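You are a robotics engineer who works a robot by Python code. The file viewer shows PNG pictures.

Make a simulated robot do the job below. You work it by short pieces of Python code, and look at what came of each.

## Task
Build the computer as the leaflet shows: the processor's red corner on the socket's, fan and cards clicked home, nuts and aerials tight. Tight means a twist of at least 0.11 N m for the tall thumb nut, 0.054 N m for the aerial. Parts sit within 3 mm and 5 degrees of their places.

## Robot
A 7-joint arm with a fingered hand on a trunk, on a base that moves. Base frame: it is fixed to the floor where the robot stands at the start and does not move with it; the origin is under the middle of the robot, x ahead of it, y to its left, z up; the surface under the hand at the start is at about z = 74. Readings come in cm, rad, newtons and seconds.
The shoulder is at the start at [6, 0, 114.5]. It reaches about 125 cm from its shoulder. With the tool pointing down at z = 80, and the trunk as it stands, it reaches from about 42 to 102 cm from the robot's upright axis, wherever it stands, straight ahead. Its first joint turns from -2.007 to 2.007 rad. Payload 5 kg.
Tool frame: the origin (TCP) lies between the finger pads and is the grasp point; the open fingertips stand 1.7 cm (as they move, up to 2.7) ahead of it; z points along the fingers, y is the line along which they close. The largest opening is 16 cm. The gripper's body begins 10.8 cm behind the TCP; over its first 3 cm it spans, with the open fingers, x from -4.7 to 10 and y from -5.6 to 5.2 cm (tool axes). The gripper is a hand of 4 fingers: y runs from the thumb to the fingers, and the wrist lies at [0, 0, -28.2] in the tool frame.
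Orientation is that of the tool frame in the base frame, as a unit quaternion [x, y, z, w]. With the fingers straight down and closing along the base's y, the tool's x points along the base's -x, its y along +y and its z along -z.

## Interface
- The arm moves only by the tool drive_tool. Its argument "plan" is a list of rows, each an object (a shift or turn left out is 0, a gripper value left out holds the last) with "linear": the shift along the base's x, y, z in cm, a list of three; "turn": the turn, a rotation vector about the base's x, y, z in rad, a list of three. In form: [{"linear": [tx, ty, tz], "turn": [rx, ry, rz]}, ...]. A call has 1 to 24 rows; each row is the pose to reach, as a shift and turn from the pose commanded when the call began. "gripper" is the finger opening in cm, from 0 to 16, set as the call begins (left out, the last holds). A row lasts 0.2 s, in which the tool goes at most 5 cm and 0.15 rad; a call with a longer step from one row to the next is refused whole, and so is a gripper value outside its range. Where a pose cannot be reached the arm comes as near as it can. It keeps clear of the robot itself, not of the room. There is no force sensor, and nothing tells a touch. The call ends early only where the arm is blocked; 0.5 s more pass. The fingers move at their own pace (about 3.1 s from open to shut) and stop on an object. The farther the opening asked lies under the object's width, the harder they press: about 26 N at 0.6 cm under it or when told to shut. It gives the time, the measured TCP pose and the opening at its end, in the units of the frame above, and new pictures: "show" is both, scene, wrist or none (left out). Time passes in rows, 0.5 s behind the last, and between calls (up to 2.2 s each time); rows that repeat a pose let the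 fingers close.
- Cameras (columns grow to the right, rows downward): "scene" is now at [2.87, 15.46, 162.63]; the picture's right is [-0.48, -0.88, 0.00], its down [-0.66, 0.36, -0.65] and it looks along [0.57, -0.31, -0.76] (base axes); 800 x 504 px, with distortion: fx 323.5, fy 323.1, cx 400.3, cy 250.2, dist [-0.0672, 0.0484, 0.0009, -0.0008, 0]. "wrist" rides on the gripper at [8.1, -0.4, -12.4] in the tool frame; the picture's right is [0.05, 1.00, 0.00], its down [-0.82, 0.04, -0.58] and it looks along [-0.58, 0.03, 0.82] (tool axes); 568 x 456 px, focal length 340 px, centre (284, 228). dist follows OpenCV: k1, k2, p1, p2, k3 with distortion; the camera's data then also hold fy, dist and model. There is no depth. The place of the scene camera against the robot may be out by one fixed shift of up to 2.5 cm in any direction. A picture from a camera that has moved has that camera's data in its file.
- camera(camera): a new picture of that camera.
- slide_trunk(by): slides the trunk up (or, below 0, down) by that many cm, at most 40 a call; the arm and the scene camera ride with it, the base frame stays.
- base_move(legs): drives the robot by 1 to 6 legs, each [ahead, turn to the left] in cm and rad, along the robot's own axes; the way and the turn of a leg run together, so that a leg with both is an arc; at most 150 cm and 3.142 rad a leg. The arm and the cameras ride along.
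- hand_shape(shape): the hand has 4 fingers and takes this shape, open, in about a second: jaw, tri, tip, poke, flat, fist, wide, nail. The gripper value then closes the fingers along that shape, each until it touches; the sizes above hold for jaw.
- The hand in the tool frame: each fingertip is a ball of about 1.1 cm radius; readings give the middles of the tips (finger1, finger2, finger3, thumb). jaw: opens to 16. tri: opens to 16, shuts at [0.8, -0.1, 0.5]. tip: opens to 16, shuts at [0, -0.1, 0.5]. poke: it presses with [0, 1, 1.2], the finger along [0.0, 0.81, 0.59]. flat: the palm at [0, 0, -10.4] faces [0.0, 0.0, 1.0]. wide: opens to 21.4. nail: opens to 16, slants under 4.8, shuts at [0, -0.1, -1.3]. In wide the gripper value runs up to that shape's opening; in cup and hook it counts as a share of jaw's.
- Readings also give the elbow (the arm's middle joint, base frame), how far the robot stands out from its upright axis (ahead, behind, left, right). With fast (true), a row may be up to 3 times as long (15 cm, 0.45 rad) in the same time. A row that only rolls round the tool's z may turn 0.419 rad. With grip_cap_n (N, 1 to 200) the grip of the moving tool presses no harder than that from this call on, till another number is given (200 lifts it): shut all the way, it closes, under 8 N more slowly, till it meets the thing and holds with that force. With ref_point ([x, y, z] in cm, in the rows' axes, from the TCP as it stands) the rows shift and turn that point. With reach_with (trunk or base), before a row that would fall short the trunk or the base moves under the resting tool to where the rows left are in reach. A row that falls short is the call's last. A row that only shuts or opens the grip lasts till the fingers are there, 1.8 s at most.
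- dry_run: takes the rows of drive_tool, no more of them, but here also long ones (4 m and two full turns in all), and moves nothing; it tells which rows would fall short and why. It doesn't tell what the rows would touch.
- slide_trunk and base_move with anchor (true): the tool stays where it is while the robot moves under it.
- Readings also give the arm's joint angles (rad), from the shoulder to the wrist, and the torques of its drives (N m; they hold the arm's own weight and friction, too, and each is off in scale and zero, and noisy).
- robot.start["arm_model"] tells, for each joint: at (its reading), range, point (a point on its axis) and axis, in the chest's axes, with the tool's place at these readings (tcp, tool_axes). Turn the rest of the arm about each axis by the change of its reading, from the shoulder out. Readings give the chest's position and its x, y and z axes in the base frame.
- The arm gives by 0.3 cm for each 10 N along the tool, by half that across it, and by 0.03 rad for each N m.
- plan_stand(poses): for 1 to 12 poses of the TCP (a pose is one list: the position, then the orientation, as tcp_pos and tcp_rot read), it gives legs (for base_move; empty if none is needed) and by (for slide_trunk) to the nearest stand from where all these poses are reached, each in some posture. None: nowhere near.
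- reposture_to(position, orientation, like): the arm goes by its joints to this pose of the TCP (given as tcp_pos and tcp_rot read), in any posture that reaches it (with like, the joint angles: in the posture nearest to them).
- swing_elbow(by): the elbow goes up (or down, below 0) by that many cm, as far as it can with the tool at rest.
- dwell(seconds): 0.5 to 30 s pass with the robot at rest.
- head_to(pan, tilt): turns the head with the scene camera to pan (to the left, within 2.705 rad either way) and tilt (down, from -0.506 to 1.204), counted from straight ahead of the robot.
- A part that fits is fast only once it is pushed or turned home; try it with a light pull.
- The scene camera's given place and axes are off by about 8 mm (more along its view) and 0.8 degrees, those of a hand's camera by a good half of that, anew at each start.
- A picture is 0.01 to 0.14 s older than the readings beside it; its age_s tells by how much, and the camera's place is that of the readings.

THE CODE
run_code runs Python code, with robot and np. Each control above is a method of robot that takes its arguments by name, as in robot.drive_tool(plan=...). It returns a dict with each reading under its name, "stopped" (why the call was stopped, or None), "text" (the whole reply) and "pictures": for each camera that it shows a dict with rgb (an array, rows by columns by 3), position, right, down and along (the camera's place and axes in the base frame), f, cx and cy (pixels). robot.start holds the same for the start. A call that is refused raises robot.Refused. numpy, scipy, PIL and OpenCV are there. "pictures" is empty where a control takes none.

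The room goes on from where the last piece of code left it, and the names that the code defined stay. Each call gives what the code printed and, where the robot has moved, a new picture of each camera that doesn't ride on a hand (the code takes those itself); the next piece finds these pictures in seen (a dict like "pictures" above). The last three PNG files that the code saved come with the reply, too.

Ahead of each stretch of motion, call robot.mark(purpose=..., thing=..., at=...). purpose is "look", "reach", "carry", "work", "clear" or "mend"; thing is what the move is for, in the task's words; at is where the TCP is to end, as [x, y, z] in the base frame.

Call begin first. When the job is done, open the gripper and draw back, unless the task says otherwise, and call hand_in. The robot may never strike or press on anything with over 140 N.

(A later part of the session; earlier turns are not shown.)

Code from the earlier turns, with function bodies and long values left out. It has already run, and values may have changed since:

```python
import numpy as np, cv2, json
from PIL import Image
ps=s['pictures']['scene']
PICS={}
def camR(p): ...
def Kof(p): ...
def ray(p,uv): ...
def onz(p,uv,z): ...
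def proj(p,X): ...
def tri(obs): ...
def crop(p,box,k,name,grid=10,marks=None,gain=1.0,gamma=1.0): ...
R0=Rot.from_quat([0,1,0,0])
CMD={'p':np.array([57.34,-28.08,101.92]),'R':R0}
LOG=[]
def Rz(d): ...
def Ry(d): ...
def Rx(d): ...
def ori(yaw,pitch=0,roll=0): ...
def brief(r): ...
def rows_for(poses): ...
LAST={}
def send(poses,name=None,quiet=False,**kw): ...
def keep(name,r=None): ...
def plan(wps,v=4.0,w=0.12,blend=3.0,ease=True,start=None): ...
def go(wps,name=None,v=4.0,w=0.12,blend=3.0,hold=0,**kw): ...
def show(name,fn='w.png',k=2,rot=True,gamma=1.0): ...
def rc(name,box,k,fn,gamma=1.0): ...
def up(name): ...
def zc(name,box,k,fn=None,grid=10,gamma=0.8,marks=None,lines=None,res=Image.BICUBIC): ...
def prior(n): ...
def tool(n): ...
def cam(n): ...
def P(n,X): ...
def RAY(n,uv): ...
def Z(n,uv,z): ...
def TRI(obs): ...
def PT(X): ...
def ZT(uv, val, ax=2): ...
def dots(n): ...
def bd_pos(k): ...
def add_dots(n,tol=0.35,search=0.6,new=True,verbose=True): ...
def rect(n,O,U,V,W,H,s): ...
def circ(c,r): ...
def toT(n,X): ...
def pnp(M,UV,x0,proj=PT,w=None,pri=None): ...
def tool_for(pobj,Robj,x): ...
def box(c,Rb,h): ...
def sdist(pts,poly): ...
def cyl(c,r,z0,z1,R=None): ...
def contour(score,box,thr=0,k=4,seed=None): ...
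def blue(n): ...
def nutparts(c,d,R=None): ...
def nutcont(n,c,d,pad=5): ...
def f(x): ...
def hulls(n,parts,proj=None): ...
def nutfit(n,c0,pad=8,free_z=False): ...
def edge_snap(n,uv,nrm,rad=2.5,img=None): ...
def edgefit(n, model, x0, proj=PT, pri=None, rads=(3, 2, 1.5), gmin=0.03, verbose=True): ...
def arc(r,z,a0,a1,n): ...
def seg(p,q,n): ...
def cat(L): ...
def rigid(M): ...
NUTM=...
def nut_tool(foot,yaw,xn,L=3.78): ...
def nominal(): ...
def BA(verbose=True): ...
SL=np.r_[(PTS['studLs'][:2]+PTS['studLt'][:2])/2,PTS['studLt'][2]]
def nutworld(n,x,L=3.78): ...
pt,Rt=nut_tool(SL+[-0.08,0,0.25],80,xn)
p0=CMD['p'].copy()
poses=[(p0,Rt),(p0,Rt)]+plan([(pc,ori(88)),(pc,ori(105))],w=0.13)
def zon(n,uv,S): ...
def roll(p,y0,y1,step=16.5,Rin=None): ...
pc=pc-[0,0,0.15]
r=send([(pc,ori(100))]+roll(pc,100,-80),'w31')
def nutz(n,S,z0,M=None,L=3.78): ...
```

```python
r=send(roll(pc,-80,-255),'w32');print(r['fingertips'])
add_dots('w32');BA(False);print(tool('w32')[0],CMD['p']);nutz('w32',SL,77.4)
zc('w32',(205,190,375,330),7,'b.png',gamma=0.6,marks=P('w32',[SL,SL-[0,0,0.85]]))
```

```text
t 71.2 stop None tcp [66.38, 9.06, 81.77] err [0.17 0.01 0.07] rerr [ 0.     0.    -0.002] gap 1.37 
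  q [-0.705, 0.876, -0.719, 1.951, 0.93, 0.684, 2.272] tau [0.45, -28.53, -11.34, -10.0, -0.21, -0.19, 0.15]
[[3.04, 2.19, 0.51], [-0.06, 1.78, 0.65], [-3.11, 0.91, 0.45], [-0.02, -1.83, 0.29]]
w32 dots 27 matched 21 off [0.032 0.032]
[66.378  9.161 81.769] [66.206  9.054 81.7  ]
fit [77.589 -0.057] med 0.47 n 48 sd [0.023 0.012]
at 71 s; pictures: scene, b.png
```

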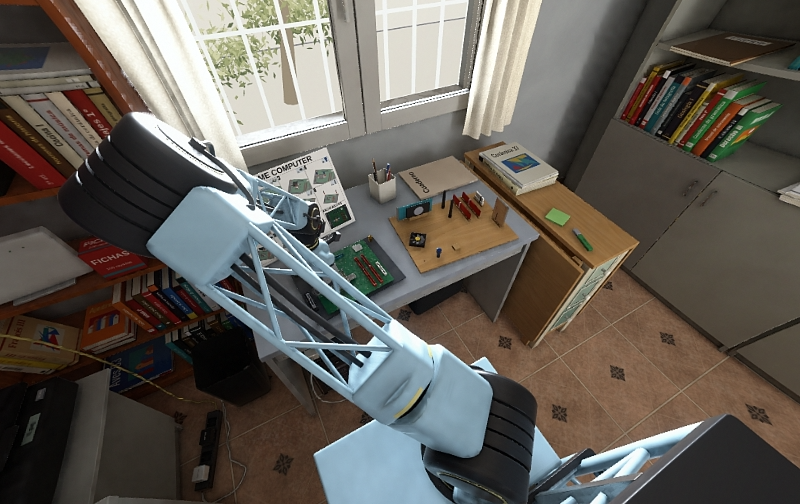

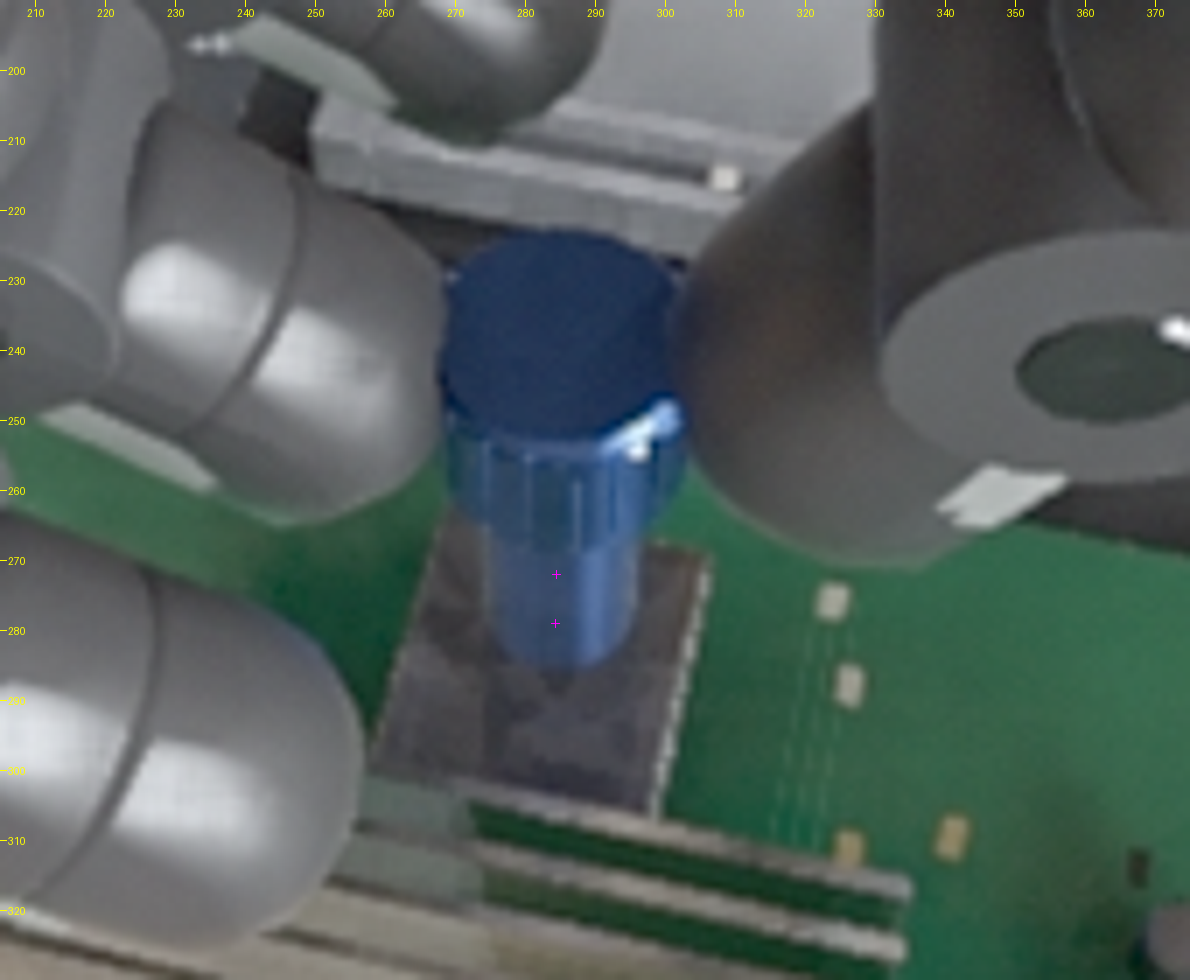

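```python
print(LAST['elbow'])
for uv,z in [((240,325),0),((120,375),0),((0,410),0),((232,225),74),((258,358),74)]: print(uv,onz(ps,uv,z))
def ortho(n,c,zz,W=2.4,s=150,yaw=105):
    U=Rz(yaw).apply([0,-1,0]);V=Rz(yaw).apply([-1,0,0]);O=np.r_[c[:2],zz]-U*W/2-V*W*1.25
    return rect(n,O,U,V,W,W*2,s)
ims=[ortho(n,SL,77.2,W=3,s=110) for n in ['w28','w29','w30','w32']]
im=(np.hstack(ims)/255.)**0.6*255;im=im.astype(np.uint8)
for y in range(0,im.shape[0],55): im[y,::4]=(255,255,0)
Image.fromarray(im).save('a.png')
```

```text
[38.84, 23.9, 144.01]
(240, 325) [120.558  53.409   0.   ]
(120, 375) [120.982 112.136   0.   ]
(0, 410) [129.327 154.696   0.   ]
(232, 225) [113.395  30.549  74.   ]
(258, 358) [53.868 33.642 74.   ]
at 71 s; pictures: a.png
```

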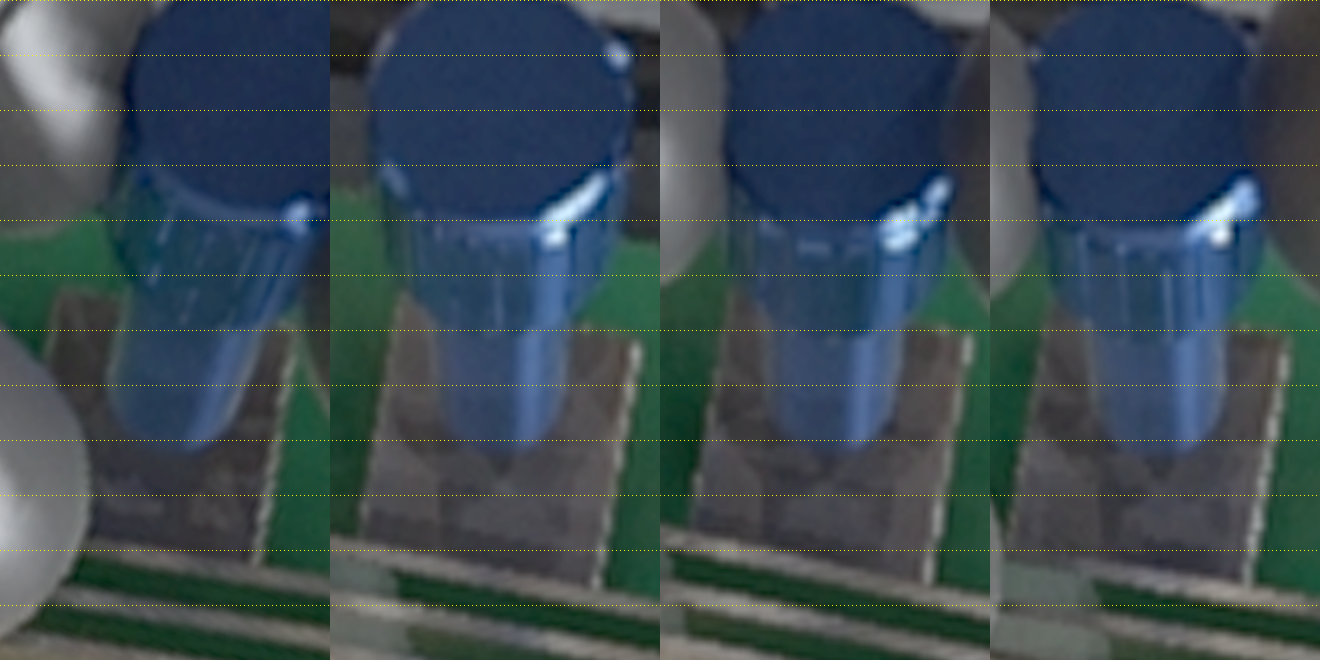

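```python
def yaw_now(): return YAW[0]
YAW=[-255]
def rewind(S,y1,z,op,step=22):
    y0=YAW[0];p=np.array([S[0],S[1],z])
    r=send([(p,ori(y0))]*2+roll(p,y0,y1,step),gripper=op,quiet=True);YAW[0]=y1;return r
def pinch(S,z,w,cap,n=2):
    p=np.array([S[0],S[1],z]);return send([(p,ori(YAW[0]))]*n,gripper=w,grip_cap_n=cap,quiet=True)
def stroke(S,z,y1,name,step=17.5):
    p=np.array([S[0],S[1],z]);r=send(roll(p,YAW[0],y1,step),name);YAW[0]=y1;return r
S1=SL+[-0.07,-0.05,0]
r=rewind(S1,105,81.95,2.5);brief(r);print(r['fingertips'])
r=pinch(S1,81.72,0.9,10);brief(r);print(r['fingertips'])
r=stroke(S1,81.72,-255,'w33');print(r['fingertips'])
add_dots('w33');BA(False);print(tool('w33')[0],CMD['p']);nutz('w33',SL,77.4)
zc('w33',(205,190,375,330),7,'b.png',gamma=0.6,marks=P('w33',[SL,SL-[0,0,0.85]]))
```

```text
t 75.6 stop None tcp [66.25, 9.04, 82.01] err [0.06 0.01 0.06] rerr [-0.005 -0.004  0.005] gap 2.46 
  q [0.396, 0.866, 0.707, 1.953, -0.916, 0.681, -2.508] tau [-0.17, -28.67, 11.21, -11.12, -0.18, -0.56, 0.22]
[[3.01, 2.44, 0.77], [0.0, 2.31, 0.62], [-2.96, 2.15, 0.64], [0.0, -2.47, 0.37]]
t 76.5 stop None tcp [66.07, 9.09, 81.81] err [-0.12  0.06  0.09] rerr [-0.002 -0.003 -0.001] gap 1.5 
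  q [0.393, 0.867, 0.703, 1.951, -0.916, 0.677, -2.501] tau [-0.16, -28.7, 11.24, -11.04, -0.27, -0.48, 0.21]
[[3.05, 1.66, 0.58], [0.0, 1.93, 0.62], [-2.92, 1.62, 0.58], [0.02, -1.87, 0.37]]
t 81.6 stop None tcp [66.25, 9.01, 81.77] err [ 0.06 -0.02  0.05] rerr [ 0.003  0.    -0.001] gap 1.21 
  q [-0.705, 0.878, -0.723, 1.951, 0.935, 0.686, 2.265] tau [0.26, -28.84, -11.14, -8.91, -0.25, 0.07, 0.19]
[[3.04, 1.04, 0.37], [0.0, 1.93, 0.62], [-3.01, 1.07, 0.51], [0.01, -1.86, 0.42]]
w33 dots 26 matched 23 off [0.069 0.059]
[66.399  9.147 81.701] [66.186  9.034 81.72 ]
fit [77.494 -0.06 ] med 0.45 n 47 sd [0.025 0.011]
at 82 s; pictures: scene, b.png
```

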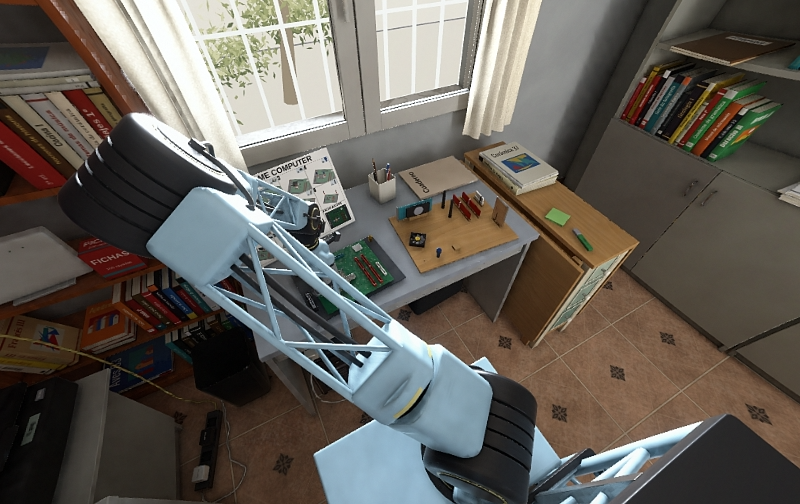

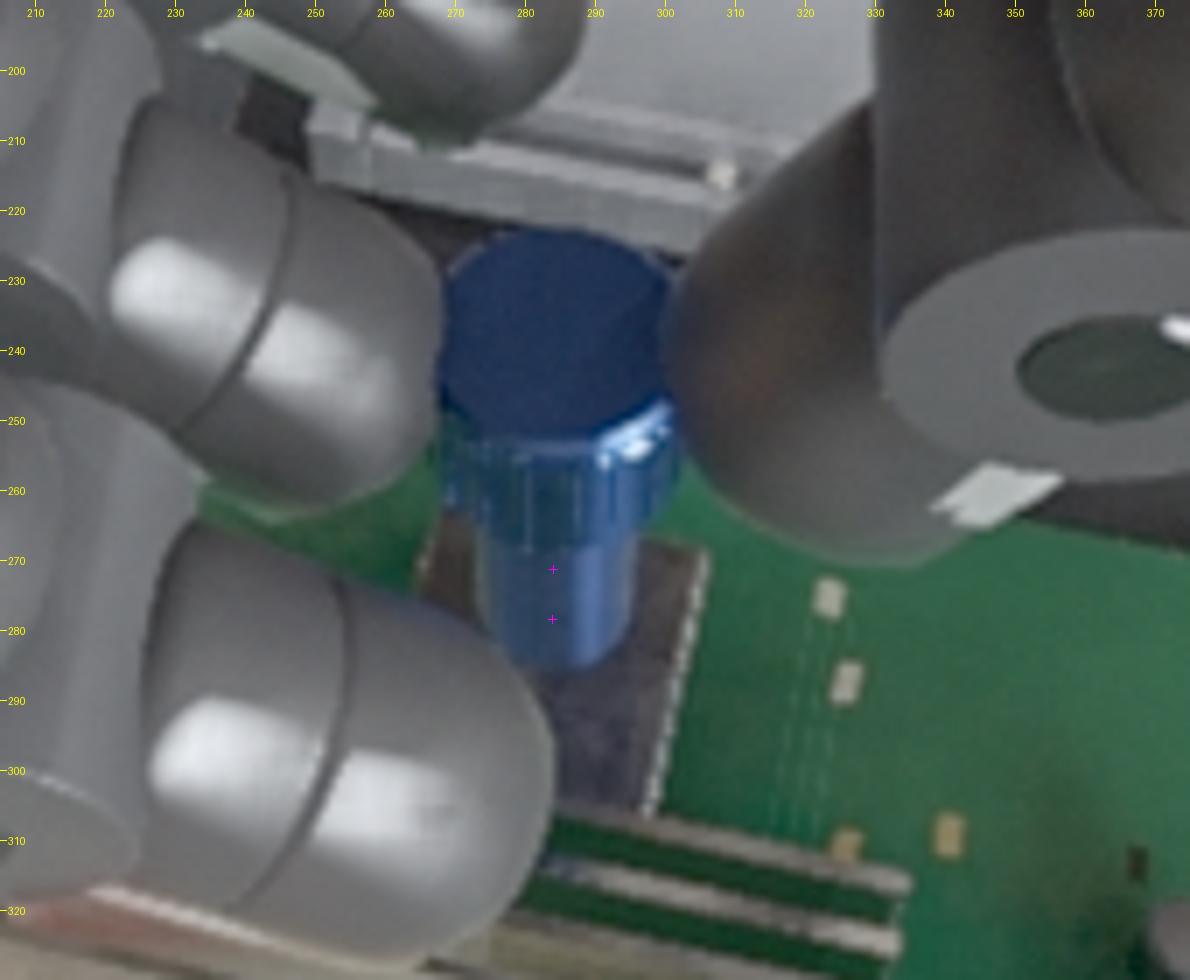

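```python
S1=SL+[-0.1,-0.07,0]
r=rewind(S1,105,81.95,2.5)
r=pinch(S1,81.7,0.9,10);brief(r);print(r['fingertips'])
r=stroke(S1,81.7,-255,'w34');print(r['fingertips'])
add_dots('w34');BA(False);print(tool('w34')[0],CMD['p']);nutz('w34',SL,77.4)
zc('w34',(205,190,375,330),5,'b.png',gamma=0.6,marks=P('w34',[SL,SL-[0,0,0.85]]))
```

```text
t 87.0 stop None tcp [66.23, 9.14, 81.72] err [0.07 0.13 0.02] rerr [-0.006 -0.001  0.   ] gap 1.19 
  q [0.391, 0.866, 0.7, 1.953, -0.915, 0.677, -2.505] tau [0.38, -28.37, 11.28, -10.92, -0.19, -0.36, 0.15]
[[2.99, 1.62, 0.59], [-0.02, 1.9, 0.67], [-2.98, 1.46, 0.61], [0.0, -2.04, 0.44]]
t 92.1 stop None tcp [66.22, 9.14, 81.69] err [ 0.06  0.13 -0.01] rerr [ 0.002 -0.001  0.002] gap 1.16 
  q [-0.703, 0.874, -0.719, 1.953, 0.93, 0.684, 2.267] tau [1.45, -27.84, -13.37, -9.51, -0.45, -0.39, 0.16]
[[2.99, 1.07, 0.43], [-0.02, 1.79, 0.7], [-3.01, 1.04, 0.37], [0.04, -1.86, 0.42]]
w34 dots 28 matched 26 off [-0.02   0.006]
[66.29   9.099 81.738] [66.156  9.014 81.7  ]
fit [77.426 -0.052] med 0.69 n 47 sd [0.031 0.013]
at 92 s; pictures: scene, b.png
```

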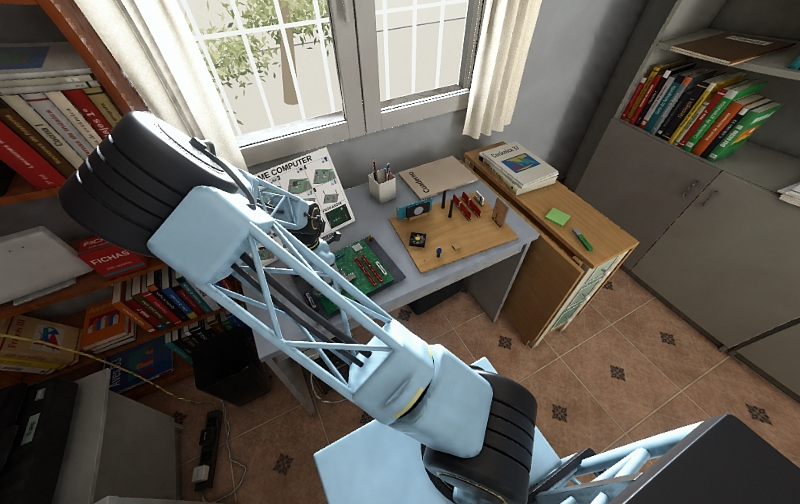

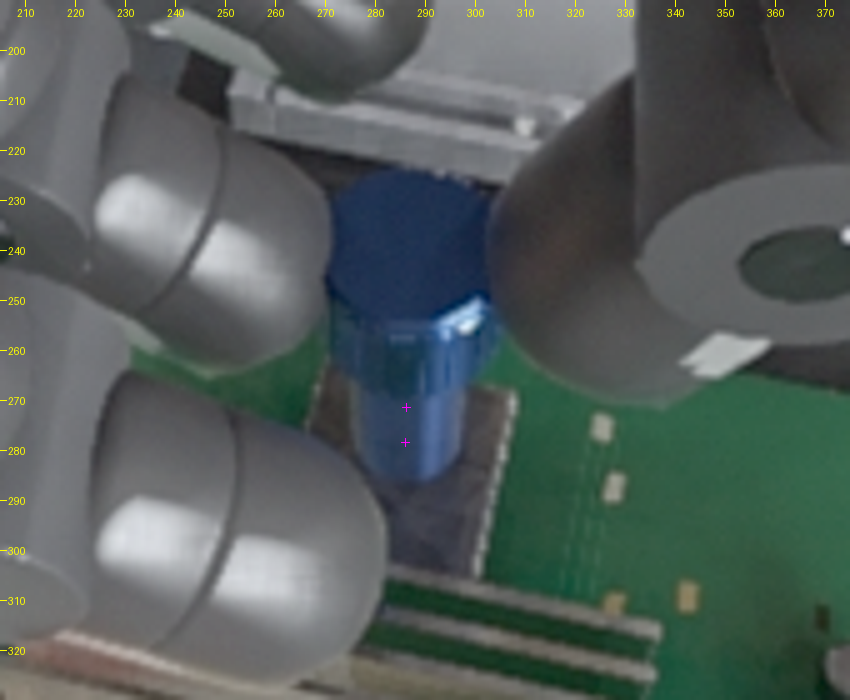

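```python
S1=SL+[-0.07,-0.05,0]
r=rewind(S1,105,81.93,2.5)
r=pinch(S1,81.68,0.9,10);brief(r);print(r['fingertips'])
r=stroke(S1,81.68,-255,'w35');print(r['fingertips'])
add_dots('w35');BA(False);print(tool('w35')[0],CMD['p']);nutz('w35',SL,77.3)
zc('w35',(205,190,375,330),5,'b.png',gamma=0.6,marks=P('w35',[SL,SL-[0,0,0.85]]))
```

```text
t 97.4 stop None tcp [66.22, 9.17, 81.75] err [0.03 0.14 0.07] rerr [ 0.001  0.002 -0.002] gap 1.38 
  q [0.389, 0.867, 0.696, 1.95, -0.902, 0.674, -2.513] tau [0.01, -28.71, 11.34, -11.16, -0.22, -0.49, 0.21]
[[2.95, 1.56, 0.61], [0.03, 1.94, 0.7], [-3.06, 1.63, 0.64], [0.04, -2.06, 0.4]]
t 102.6 stop None tcp [66.23, 9.16, 81.71] err [0.04 0.13 0.03] rerr [-0.001 -0.004 -0.005] gap 1.19 
  q [-0.714, 0.883, -0.731, 1.953, 0.944, 0.688, 2.264] tau [0.66, -27.72, -12.97, -8.08, -0.73, -0.12, 0.17]
[[3.0, 1.0, 0.56], [-0.1, 1.85, 0.63], [-3.04, 1.07, 0.41], [-0.01, -1.8, 0.4]]
w35 dots 25 matched 23 off [ 0.049 -0.028]
[66.338  9.101 81.675] [66.186  9.034 81.68 ]
fit [77.313 -0.04 ] med 0.54 n 49 sd [0.024 0.013]
at 103 s; pictures: scene, b.png
```

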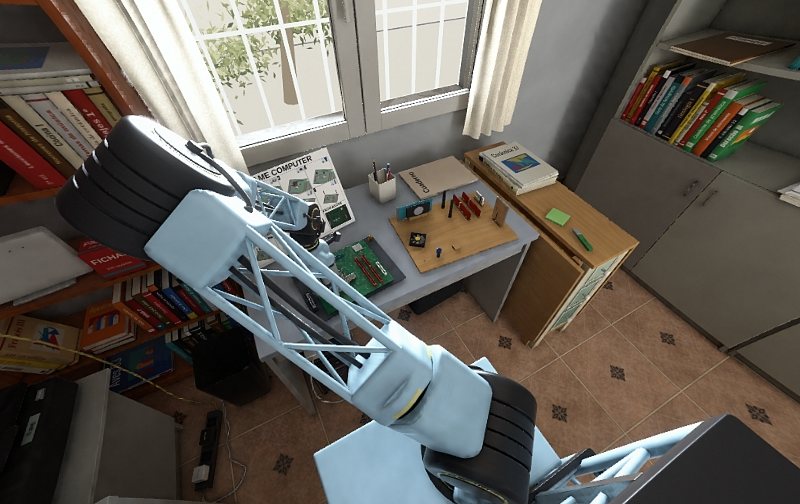

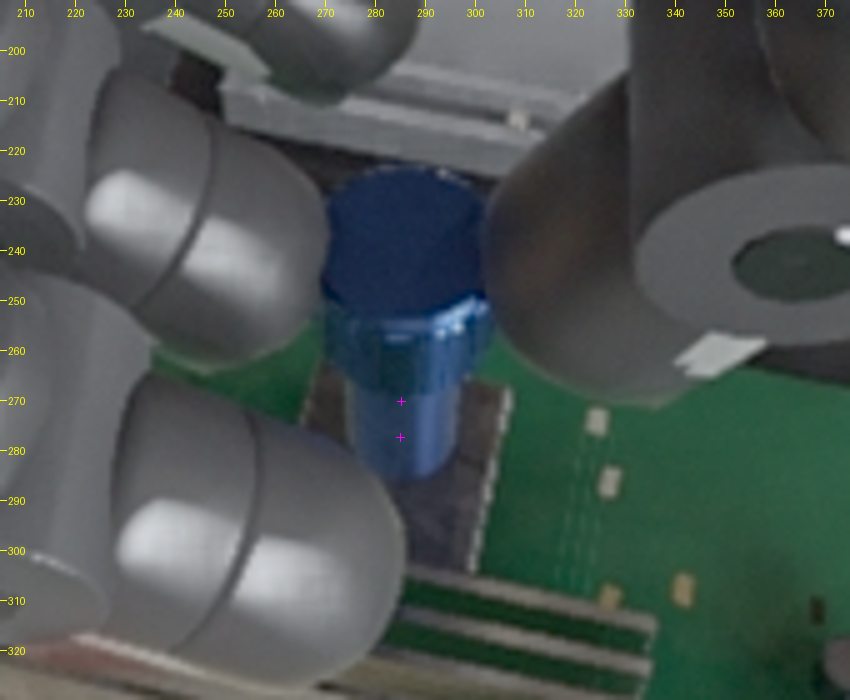

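```python
r=rewind(S1,105,81.9,2.5)
r=pinch(S1,81.64,0.9,10);brief(r);print(r['fingertips'])
for i,y in enumerate([-15,-135,-255]):
    r=stroke(S1,81.64,y,f'w36{i}');print(r['fingertips'])
    n=f'w36{i}';add_dots(n);BA(False);nutz(n,SL,77.25)
    if r['joint torques'][6]>0.27: break
zc(n,(205,190,375,330),5,'b.png',gamma=0.6,marks=P(n,[SL,SL-[0,0,0.85]]))
```

```text
t 108.0 stop None tcp [66.25, 9.04, 81.51] err [ 0.06  0.01 -0.13] rerr [-0.    -0.    -0.004] gap 1.53 
  q [0.393, 0.867, 0.702, 1.951, -0.908, 0.674, -2.51] tau [-0.31, -28.53, 11.23, -10.39, -0.18, -0.31, 0.21]
[[3.07, 1.58, 0.56], [0.03, 1.89, 0.62], [-3.03, 1.63, 0.44], [0.01, -2.02, 0.4]]
t 110.4 stop None tcp [66.11, 8.93, 81.72] err [-0.08 -0.1   0.08] rerr [ 0.001  0.004 -0.009] gap 1.34 
  q [0.038, 0.738, 0.232, 1.95, -0.33, 0.494, -0.874] tau [-1.42, -29.89, 6.87, -12.33, 0.23, -1.0, 0.18]
[[3.03, 1.33, 0.35], [0.03, 1.89, 0.62], [-3.02, 1.3, 0.34], [-0.04, -1.78, 0.42]]
w360 dots 24 matched 22 off [0.142 0.149]
fit [77.245 -0.008] med 0.38 n 48 sd [0.023 0.014]
t 112.7 stop None tcp [66.18, 9.19, 81.7] err [-0.01  0.16  0.06] rerr [ 0.003 -0.001 -0.006] gap 1.35 
  q [-0.351, 0.74, -0.251, 1.951, 0.368, 0.494, 0.625] tau [1.19, -30.27, -7.16, -13.39, -0.46, -1.54, 0.17]
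[[3.03, 1.33, 0.35], [0.03, 1.89, 0.62], [-3.02, 1.3, 0.34], [-0.04, -1.78, 0.42]]
w361 dots 16 matched 13 off [0.056 0.053]
fit [77.264 -0.029] med 0.56 n 47 sd [0.024 0.011]
t 114.9 stop None tcp [66.25, 9.06, 81.76] err [0.06 0.03 0.12] rerr [-0.004 -0.005 -0.006] gap 1.35 
  q [-0.712, 0.881, -0.731, 1.953, 0.941, 0.688, 2.267] tau [-0.12, -27.82, -11.93, -8.02, -0.43, 0.12, 0.18]
[[3.03, 1.33, 0.35], [0.03, 1.89, 0.62], [-3.02, 1.3, 0.34], [-0.04, -1.78, 0.42]]
w362 dots 24 matched 22 off [-0.021  0.06 ]
fit [77.305 -0.031] med 0.59 n 47 sd [0.027 0.013]
at 115 s; pictures: scene, b.png
```

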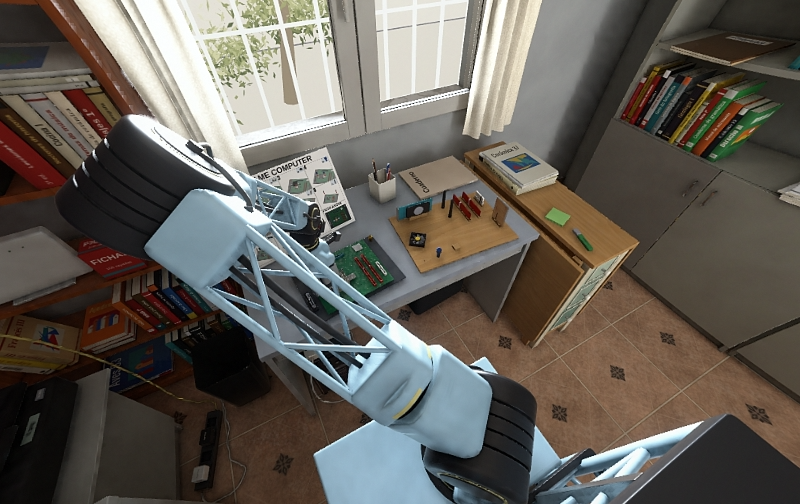

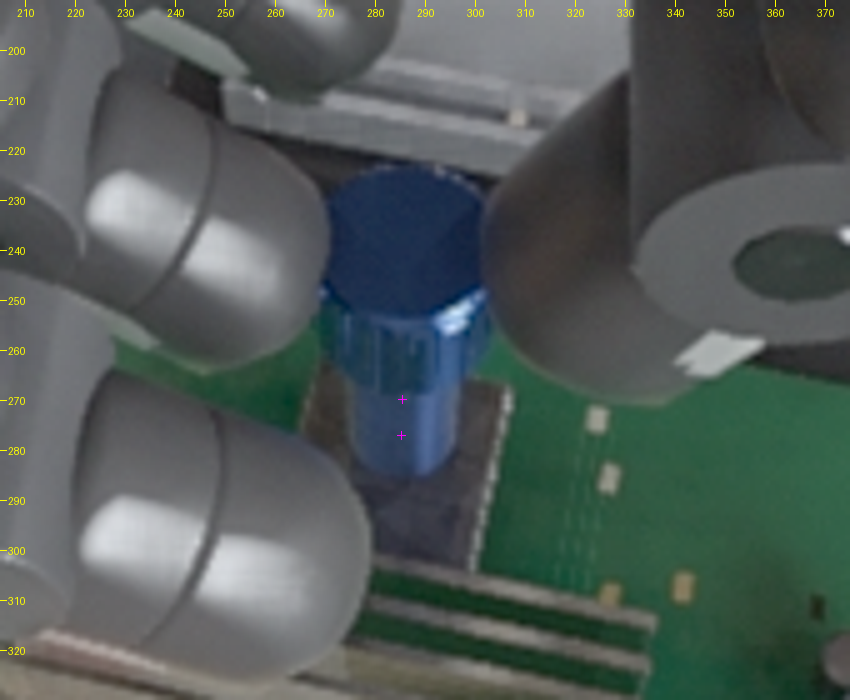

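```python
ims=[np.array(zc(n,(262,215,310,292),7,grid=0,gamma=0.55)) for n in ['w33','w34','w35','w362']]
ims2=[np.array(zc(n,(262,215,310,292),7,grid=0,gamma=0.55)) for n in ['w29','w31','w360','w361']]
Image.fromarray(np.vstack([np.hstack(ims),np.hstack(ims2)])).save('a.png')
for l in LOG[-22:]: print(l['t'],l['joint angles'][6],l['joint torques'][6],l['finger_gap'])
```

```text
55.8 -2.114 0.14 1.2
59.1 -2.285 0.12 1.09
60.5 -2.224 0.23 1.09
61.1 -2.222 0.23 1.1
64.0 -2.498 -0.24 2.87
65.1 -2.429 0.04 1.94
68.3 -0.059 0.17 1.54
71.2 2.272 0.15 1.37
75.6 -2.508 0.22 2.46
76.5 -2.501 0.21 1.5
81.6 2.265 0.19 1.21
86.1 -2.51 0.16 2.62
87.0 -2.505 0.15 1.19
92.1 2.267 0.16 1.16
96.6 -2.519 0.15 2.5
97.4 -2.513 0.21 1.38
102.6 2.264 0.17 1.19
107.1 -2.51 0.14 2.5
108.0 -2.51 0.21 1.53
110.4 -0.874 0.18 1.34
112.7 0.625 0.17 1.35
114.9 2.267 0.18 1.35
at 115 s; pictures: a.png
```

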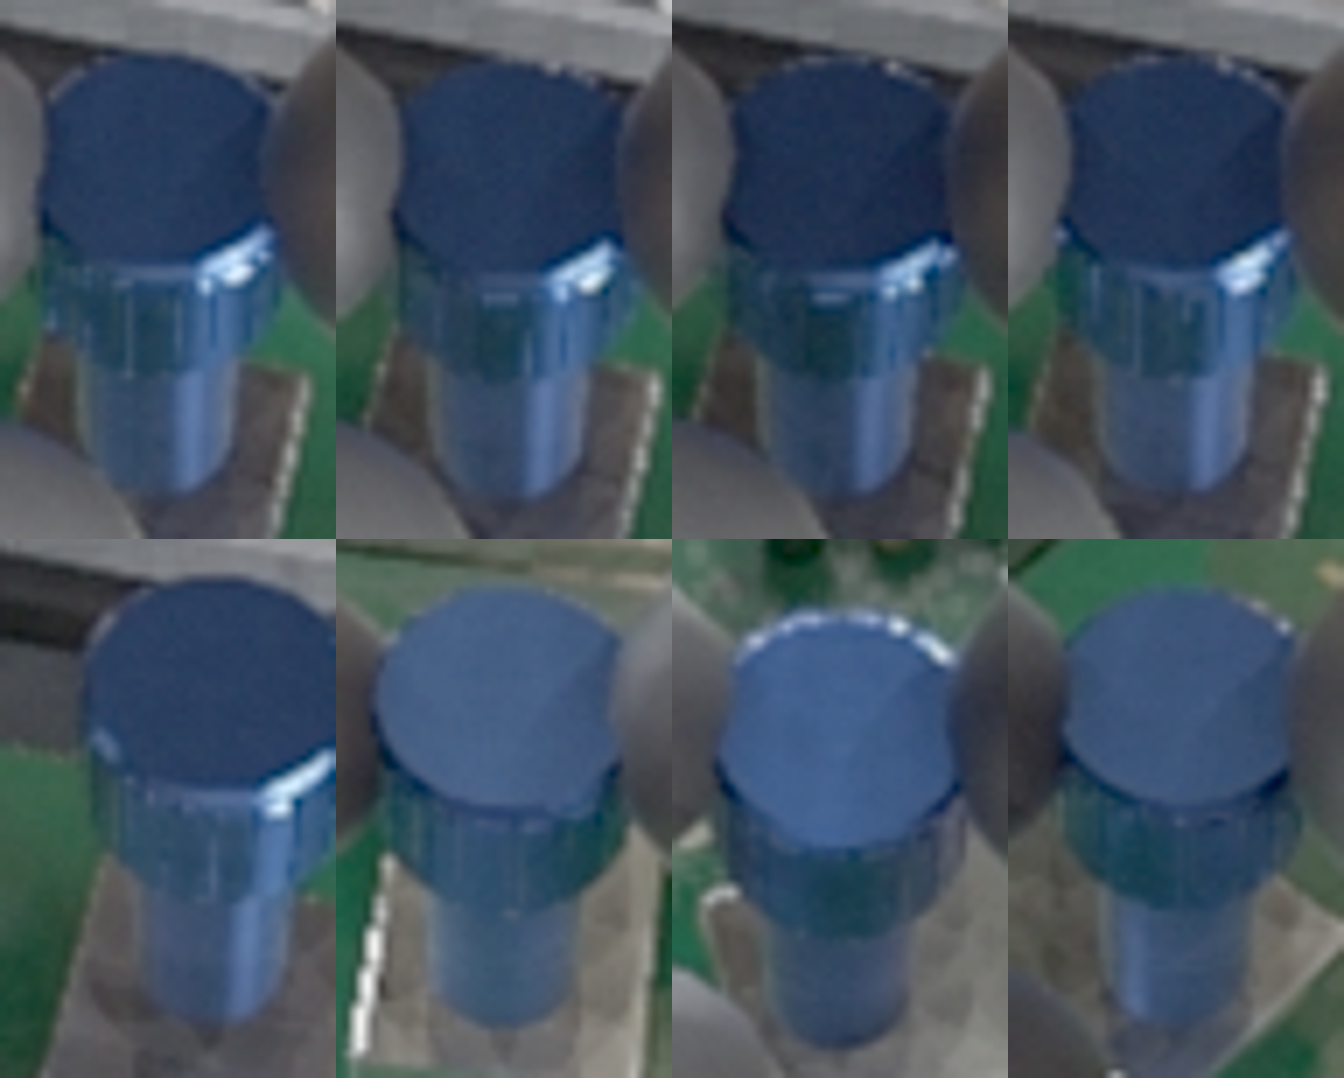

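```python
r=pinch(S1,81.58,0.2,24,n=2);brief(r);print(r['fingertips'])
r=stroke(S1,81.58,-280,'w37',step=8);print(r['fingertips'])
zc('w37',(205,190,375,330),5,'b.png',gamma=0.6,marks=P('w37',[SL,SL-[0,0,0.85]]))
```

```text
t 115.5 stop None tcp [66.37, 8.92, 81.76] err [ 0.18 -0.11  0.18] rerr [-0.004 -0.005 -0.005] gap 1.09 
  q [-0.714, 0.883, -0.731, 1.95, 0.941, 0.689, 2.269] tau [-0.23, -26.56, -10.69, -6.5, -0.7, 0.86, 0.28]
[[2.9, 0.5, 0.24], [0.0, 1.88, 0.68], [-3.0, 0.59, 0.16], [0.05, -1.62, 0.31]]
t 116.9 stop None tcp [66.33, 8.9, 81.68] err [ 0.14 -0.13  0.1 ] rerr [-0.003  0.    -0.005] gap 1.01 
  q [-0.763, 0.923, -0.808, 1.948, 1.016, 0.744, 2.651] tau [-0.82, -27.38, -11.12, -7.59, -0.39, 0.84, 0.22]
[[2.9, 0.5, 0.24], [0.0, 1.88, 0.68], [-2.93, 0.44, 0.2], [0.05, -1.62, 0.31]]
at 117 s; pictures: scene, b.png
```

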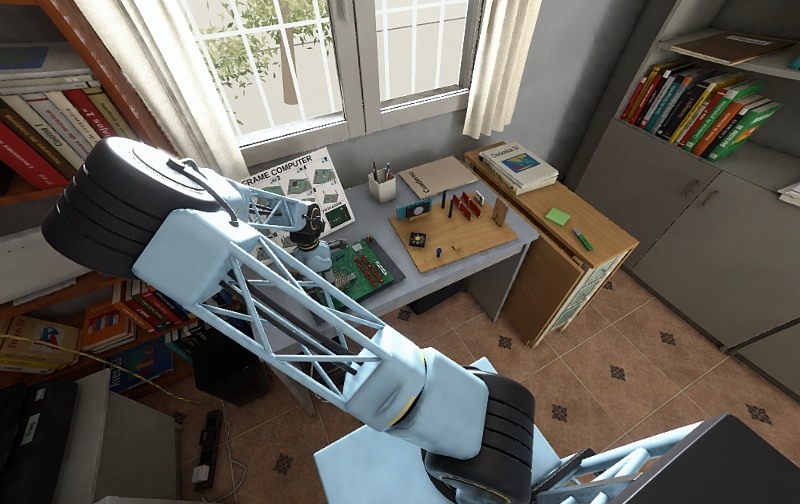

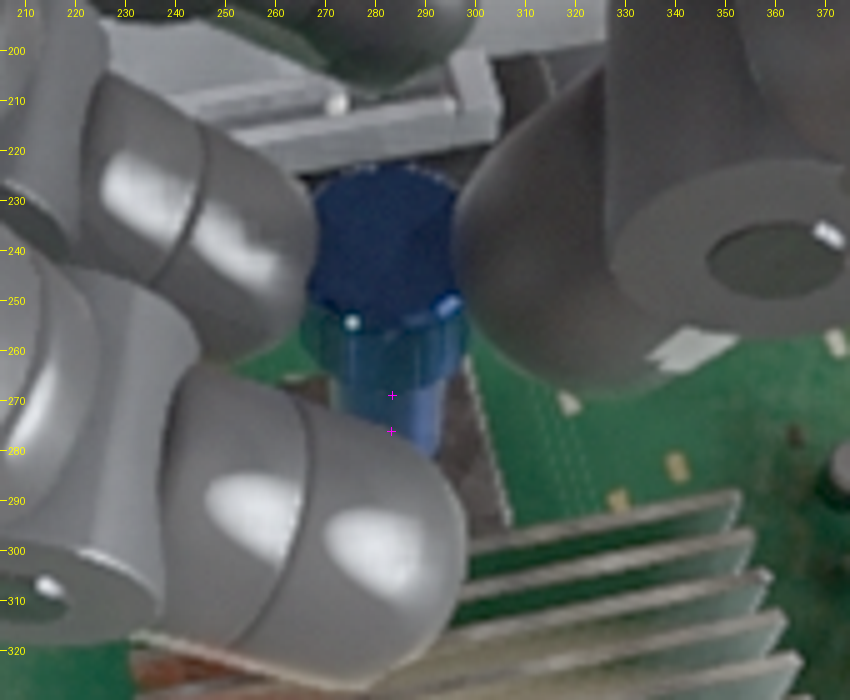

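```python
def avgpic(name,N=8):
    a=np.mean([robot.camera(camera='wrist')['pictures']['wrist']['rgb'].astype(float) for _ in range(N)],0)
    PICS[name]['rgb0']=PICS[name]['rgb'];print('noise',np.std(a-PICS[name]['rgb']));PICS[name]['rgb']=np.round(a).astype(np.uint8)
avgpic('w37')
r=stroke(S1,81.58,-289,'w38',step=8);print(r['fingertips']);avgpic('w38')
def enh(n,box,k):
    x0,y0,x1,y1=box;a=up(n)[y0:y1,x0:x1].astype(float);a=np.clip((a-20)/90,0,1)**0.8*255
    return np.array(Image.fromarray(a.astype(np.uint8)).resize(((x1-x0)*k,(y1-y0)*k),Image.BICUBIC))
Image.fromarray(np.hstack([enh(n,(260,215,304,275),14) for n in ['w37','w38']])).save('a.png')
```

```text
noise 1.4287475349925993
t 117.9 stop None tcp [66.31, 8.89, 81.67] err [ 0.12 -0.14  0.09] rerr [-0.002 -0.004 -0.007] gap 1.01 
  q [-0.789, 0.944, -0.843, 1.95, 1.052, 0.766, 2.786] tau [-1.69, -27.06, -10.36, -6.08, -0.4, 1.38, 0.23]
[[2.9, 0.5, 0.24], [0.0, 1.88, 0.68], [-2.93, 0.44, 0.2], [0.05, -1.62, 0.31]]
noise 1.4612402254287398
at 118 s; pictures: scene, a.png
```

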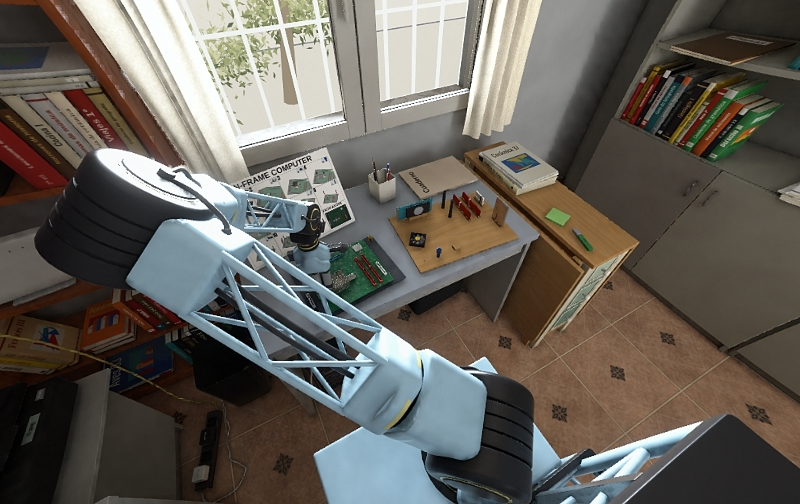

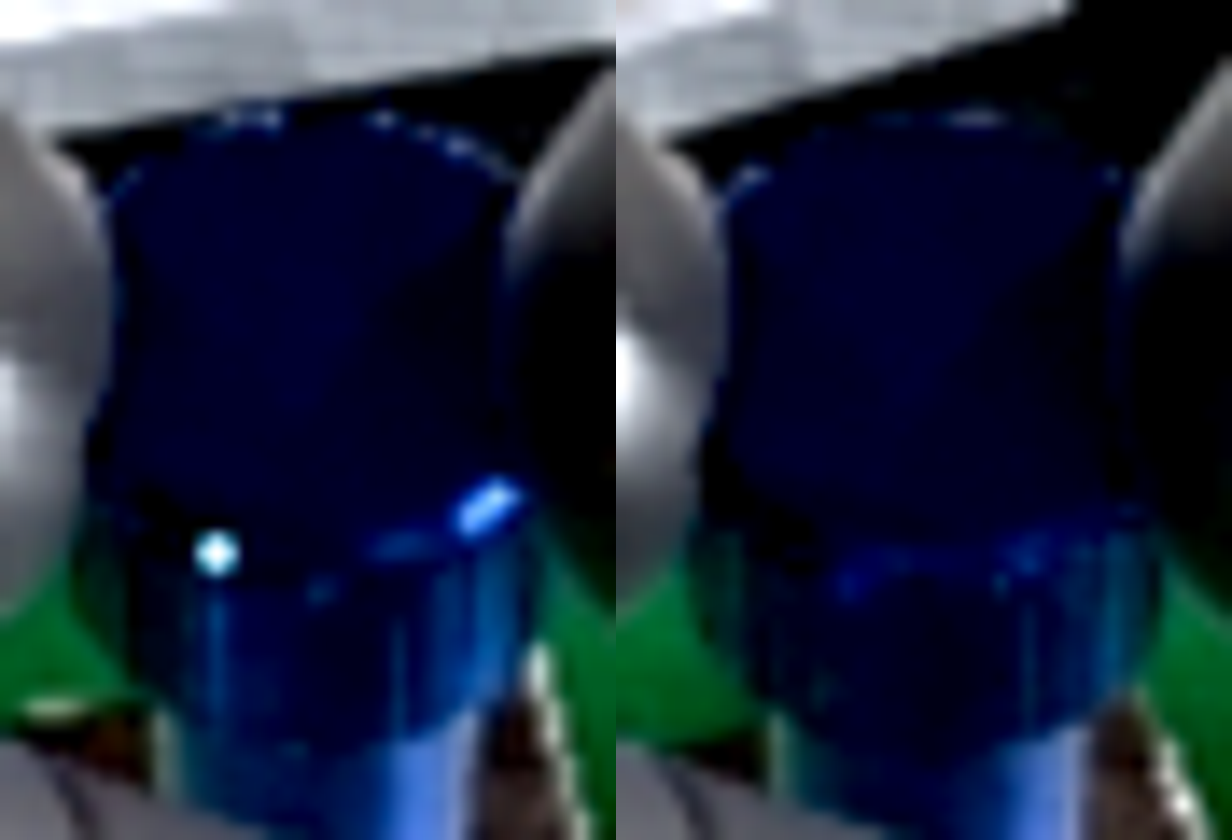

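```python
def taus(N=6):
    T=[]
    for _ in range(N):
        r=robot.dwell(seconds=0.5);T.append(r['joint torques'])
    T=np.array(T);print('tau7',T[:,6],'mean',T.mean(0));return T.mean(0)
taus(6)
for n in ['w37','w38']: add_dots(n)
BA(False)
for n in ['w35','w362','w37','w38']: print(n,tool(n)[0])
NUTM2=cat([arc(0.9,0.04,120,240,16)])
for n in ['w30','w32','w33','w34','w35','w360','w361','w362','w37','w38']: print(n,end=' ');nutz(n,SL,77.3,M=NUTM2)
```

```text
tau7 [0.29 0.29 0.28 0.3  0.3  0.29] mean [ -1.355 -27.315 -10.325  -6.443  -0.427   1.187   0.292]
w37 dots 27 matched 24 off [0.064 0.045]
w38 dots 26 matched 21 off [0.07  0.053]
w35 [66.328  9.082 81.678]
w362 [66.335  9.044 81.703]
w37 [66.465  8.972 81.718]
w38 [66.446  8.966 81.696]
w30 fit [77.69   0.007] med 0.16 n 16 sd [0.017 0.022]
w32 fit [77.64   0.062] med 0.24 n 16 sd [0.02  0.026]
w33 fit [77.564  0.076] med 0.21 n 16 sd [0.02 0.02]
w34 fit [77.479  0.039] med 0.37 n 16 sd [0.024 0.027]
w35 fit [77.364  0.056] med 0.95 n 16 sd [0.029 0.023]
w360 fit [77.338  0.124] med 0.44 n 16 sd [0.03  0.022]
w361 fit [77.34   0.035] med 0.29 n 16 sd [0.023 0.018]
w362 fit [77.334  0.043] med 1.22 n 16 sd [0.032 0.025]
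w37 fit [77.477  0.173] med 0.62 n 15 sd [0.027 0.035]
w38 fit [77.292  0.002] med 0.43 n 15 sd [0.027 0.037]
at 121 s; pictures: scene
```

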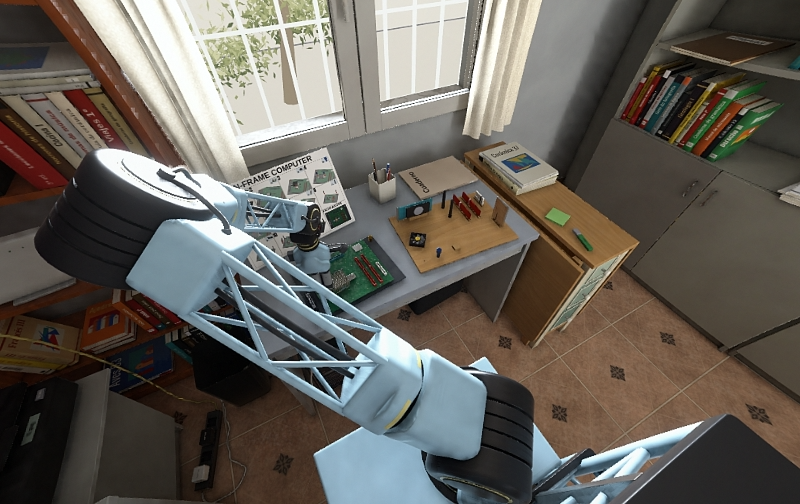

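```python
r=rewind(S1,-45,81.9,2.5);brief(r)
p=np.array([S1[0],S1[1],81.35])
r=send([(p,ori(-45))],quiet=True)
r=pinch(S1,81.35,0.2,26,n=3);brief(r);print(r['fingertips'])
for i,y in enumerate([-75,-105,-135]):
    r=stroke(S1,81.35,y,f'w39{i}',step=10);print(r['fingertips'])
    if r['joint torques'][6]>0.40: break
n=f'w39{i}';add_dots(n);BA(False);nutz(n,SL,77.25,M=NUTM2)
zc(n,(205,190,375,330),5,'b.png',gamma=0.6,marks=P(n,[SL,SL-[0,0,0.85]]))
```

```text
t 124.4 stop None tcp [66.16, 9.12, 81.96] err [-0.03  0.09  0.06] rerr [-0.003 -0.001  0.001] gap 2.48 
  q [-0.063, 0.719, 0.106, 1.953, -0.159, 0.475, -0.503] tau [0.28, -28.86, 0.62, -12.68, -0.18, -0.66, 0.19]
t 126.6 stop None tcp [66.13, 9.0, 81.37] err [-0.06 -0.03  0.02] rerr [-0.001 -0.002 -0.   ] gap 0.78 
  q [-0.065, 0.73, 0.105, 1.953, -0.159, 0.466, -0.499] tau [0.71, -29.41, 1.59, -11.75, -0.18, -0.53, 0.32]
[[3.0, 0.82, 0.4], [0.02, 1.71, 0.58], [-2.95, 0.87, 0.69], [0.08, -1.91, 0.41]]
t 128.1 stop None tcp [66.21, 9.57, 81.5] err [0.02 0.54 0.15] rerr [ 0.005 -0.014  0.028] gap 0.92 
  q [-0.168, 0.723, -0.017, 1.96, 0.031, 0.445, -0.162] tau [5.19, -27.32, -8.61, -11.7, -0.45, -0.87, 1.08]
[[3.04, -0.14, 0.14], [0.04, 1.67, 0.66], [-3.02, 2.19, 0.97], [0.08, -1.91, 0.41]]
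w390 dots 15 matched 15 off [ 0.038 -0.124]
fit [77.291  0.036] med 0.14 n 16 sd [0.018 0.016]
at 128 s; pictures: scene, b.png
```

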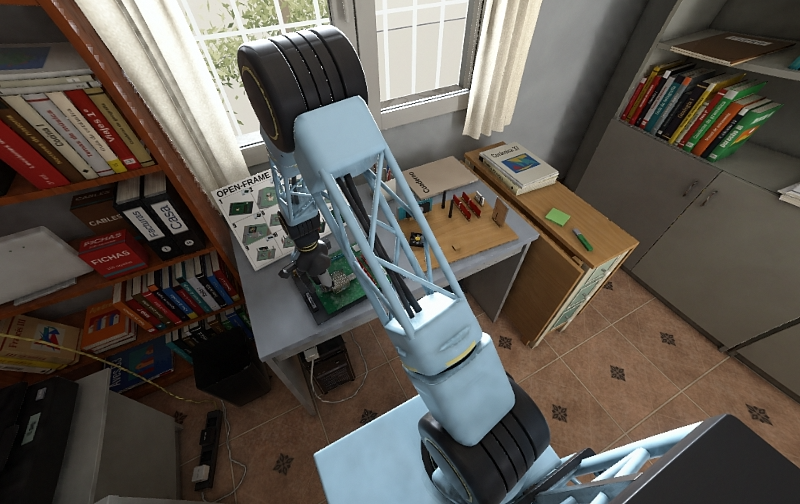

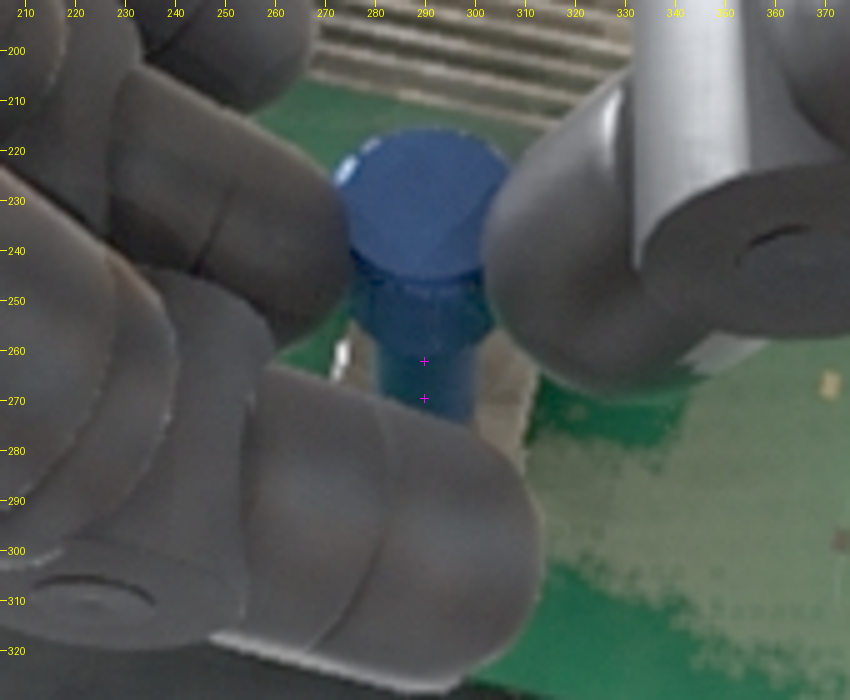

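```python
robot.mark(purpose='mend',thing='thumb nut',at=[66.2,9.05,81.9])
r=send([(np.r_[S1[:2],81.4],ori(-73)),(np.r_[S1[:2],81.6],ori(-70)),(np.r_[S1[:2],81.95],ori(-68))],'w40',gripper=2.6);YAW[0]=-68;print(r['fingertips'])
robot.mark(purpose='work',thing='thumb nut',at=[66.2,9.05,81.6])
r=send([(np.r_[S1[:2],z],ori(-68)) for z in (81.8,81.72,81.65,81.6)],gripper=0,grip_cap_n=30);print(r['fingertips'])
if abs(r['joint torques'][6]-0.175)<0.2:
    r=stroke(S1,81.6,-125,'w41',step=10);print(r['fingertips']);taus(1)
    n='w41';add_dots(n);BA(False);nutz(n,SL,77.25,M=NUTM2)
    zc(n,(205,190,375,330),5,'b.png',gamma=0.6,marks=P(n,[SL,SL-[0,0,0.85]]))
```

```text
t 129.2 stop None tcp [66.19, 8.92, 81.99] err [ 0.   -0.11  0.04] rerr [ 0.001 -0.003 -0.002] gap 2.54 
  q [-0.145, 0.717, 0.003, 1.955, -0.005, 0.468, -0.23] tau [0.2, -29.01, 0.38, -12.68, -0.18, -0.5, 0.21]
[[2.98, 1.43, 0.42], [-0.05, 2.39, 0.57], [-2.98, 2.71, 0.88], [0.0, -2.74, 0.4]]
t 130.5 stop None tcp [66.06, 8.91, 81.63] err [-0.13 -0.12  0.03] rerr [-0.002  0.001 -0.001] gap 0.79 
  q [-0.147, 0.723, 0.003, 1.955, -0.003, 0.464, -0.23] tau [0.12, -30.66, 0.39, -15.08, -0.18, -1.63, 0.14]
[[3.0, 0.42, 0.55], [-0.05, 1.72, 0.55], [-2.91, 0.58, 0.37], [0.01, -1.88, 0.41]]
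t 132.5 stop None tcp [65.88, 9.25, 81.53] err [-0.31  0.22 -0.07] rerr [ 0.004  0.002 -0.001] gap 0.62 
  q [-0.33, 0.738, -0.223, 1.955, 0.33, 0.487, 0.48] tau [1.44, -30.49, -7.22, -16.82, -0.27, -2.46, 0.25]
[[3.02, -0.41, 0.12], [-0.01, 2.01, 0.65], [-3.03, -0.17, 0.13], [-0.03, -1.5, 0.3]]
tau7 [0.3] mean [  1.8  -30.67  -7.31 -16.54  -0.3   -2.46   0.3 ]
w41 dots 25 matched 20 off [ 0.118 -0.038]
fit [77.329 -0.011] med 0.17 n 16 sd [0.019 0.023]
at 133 s; pictures: scene, b.png
```

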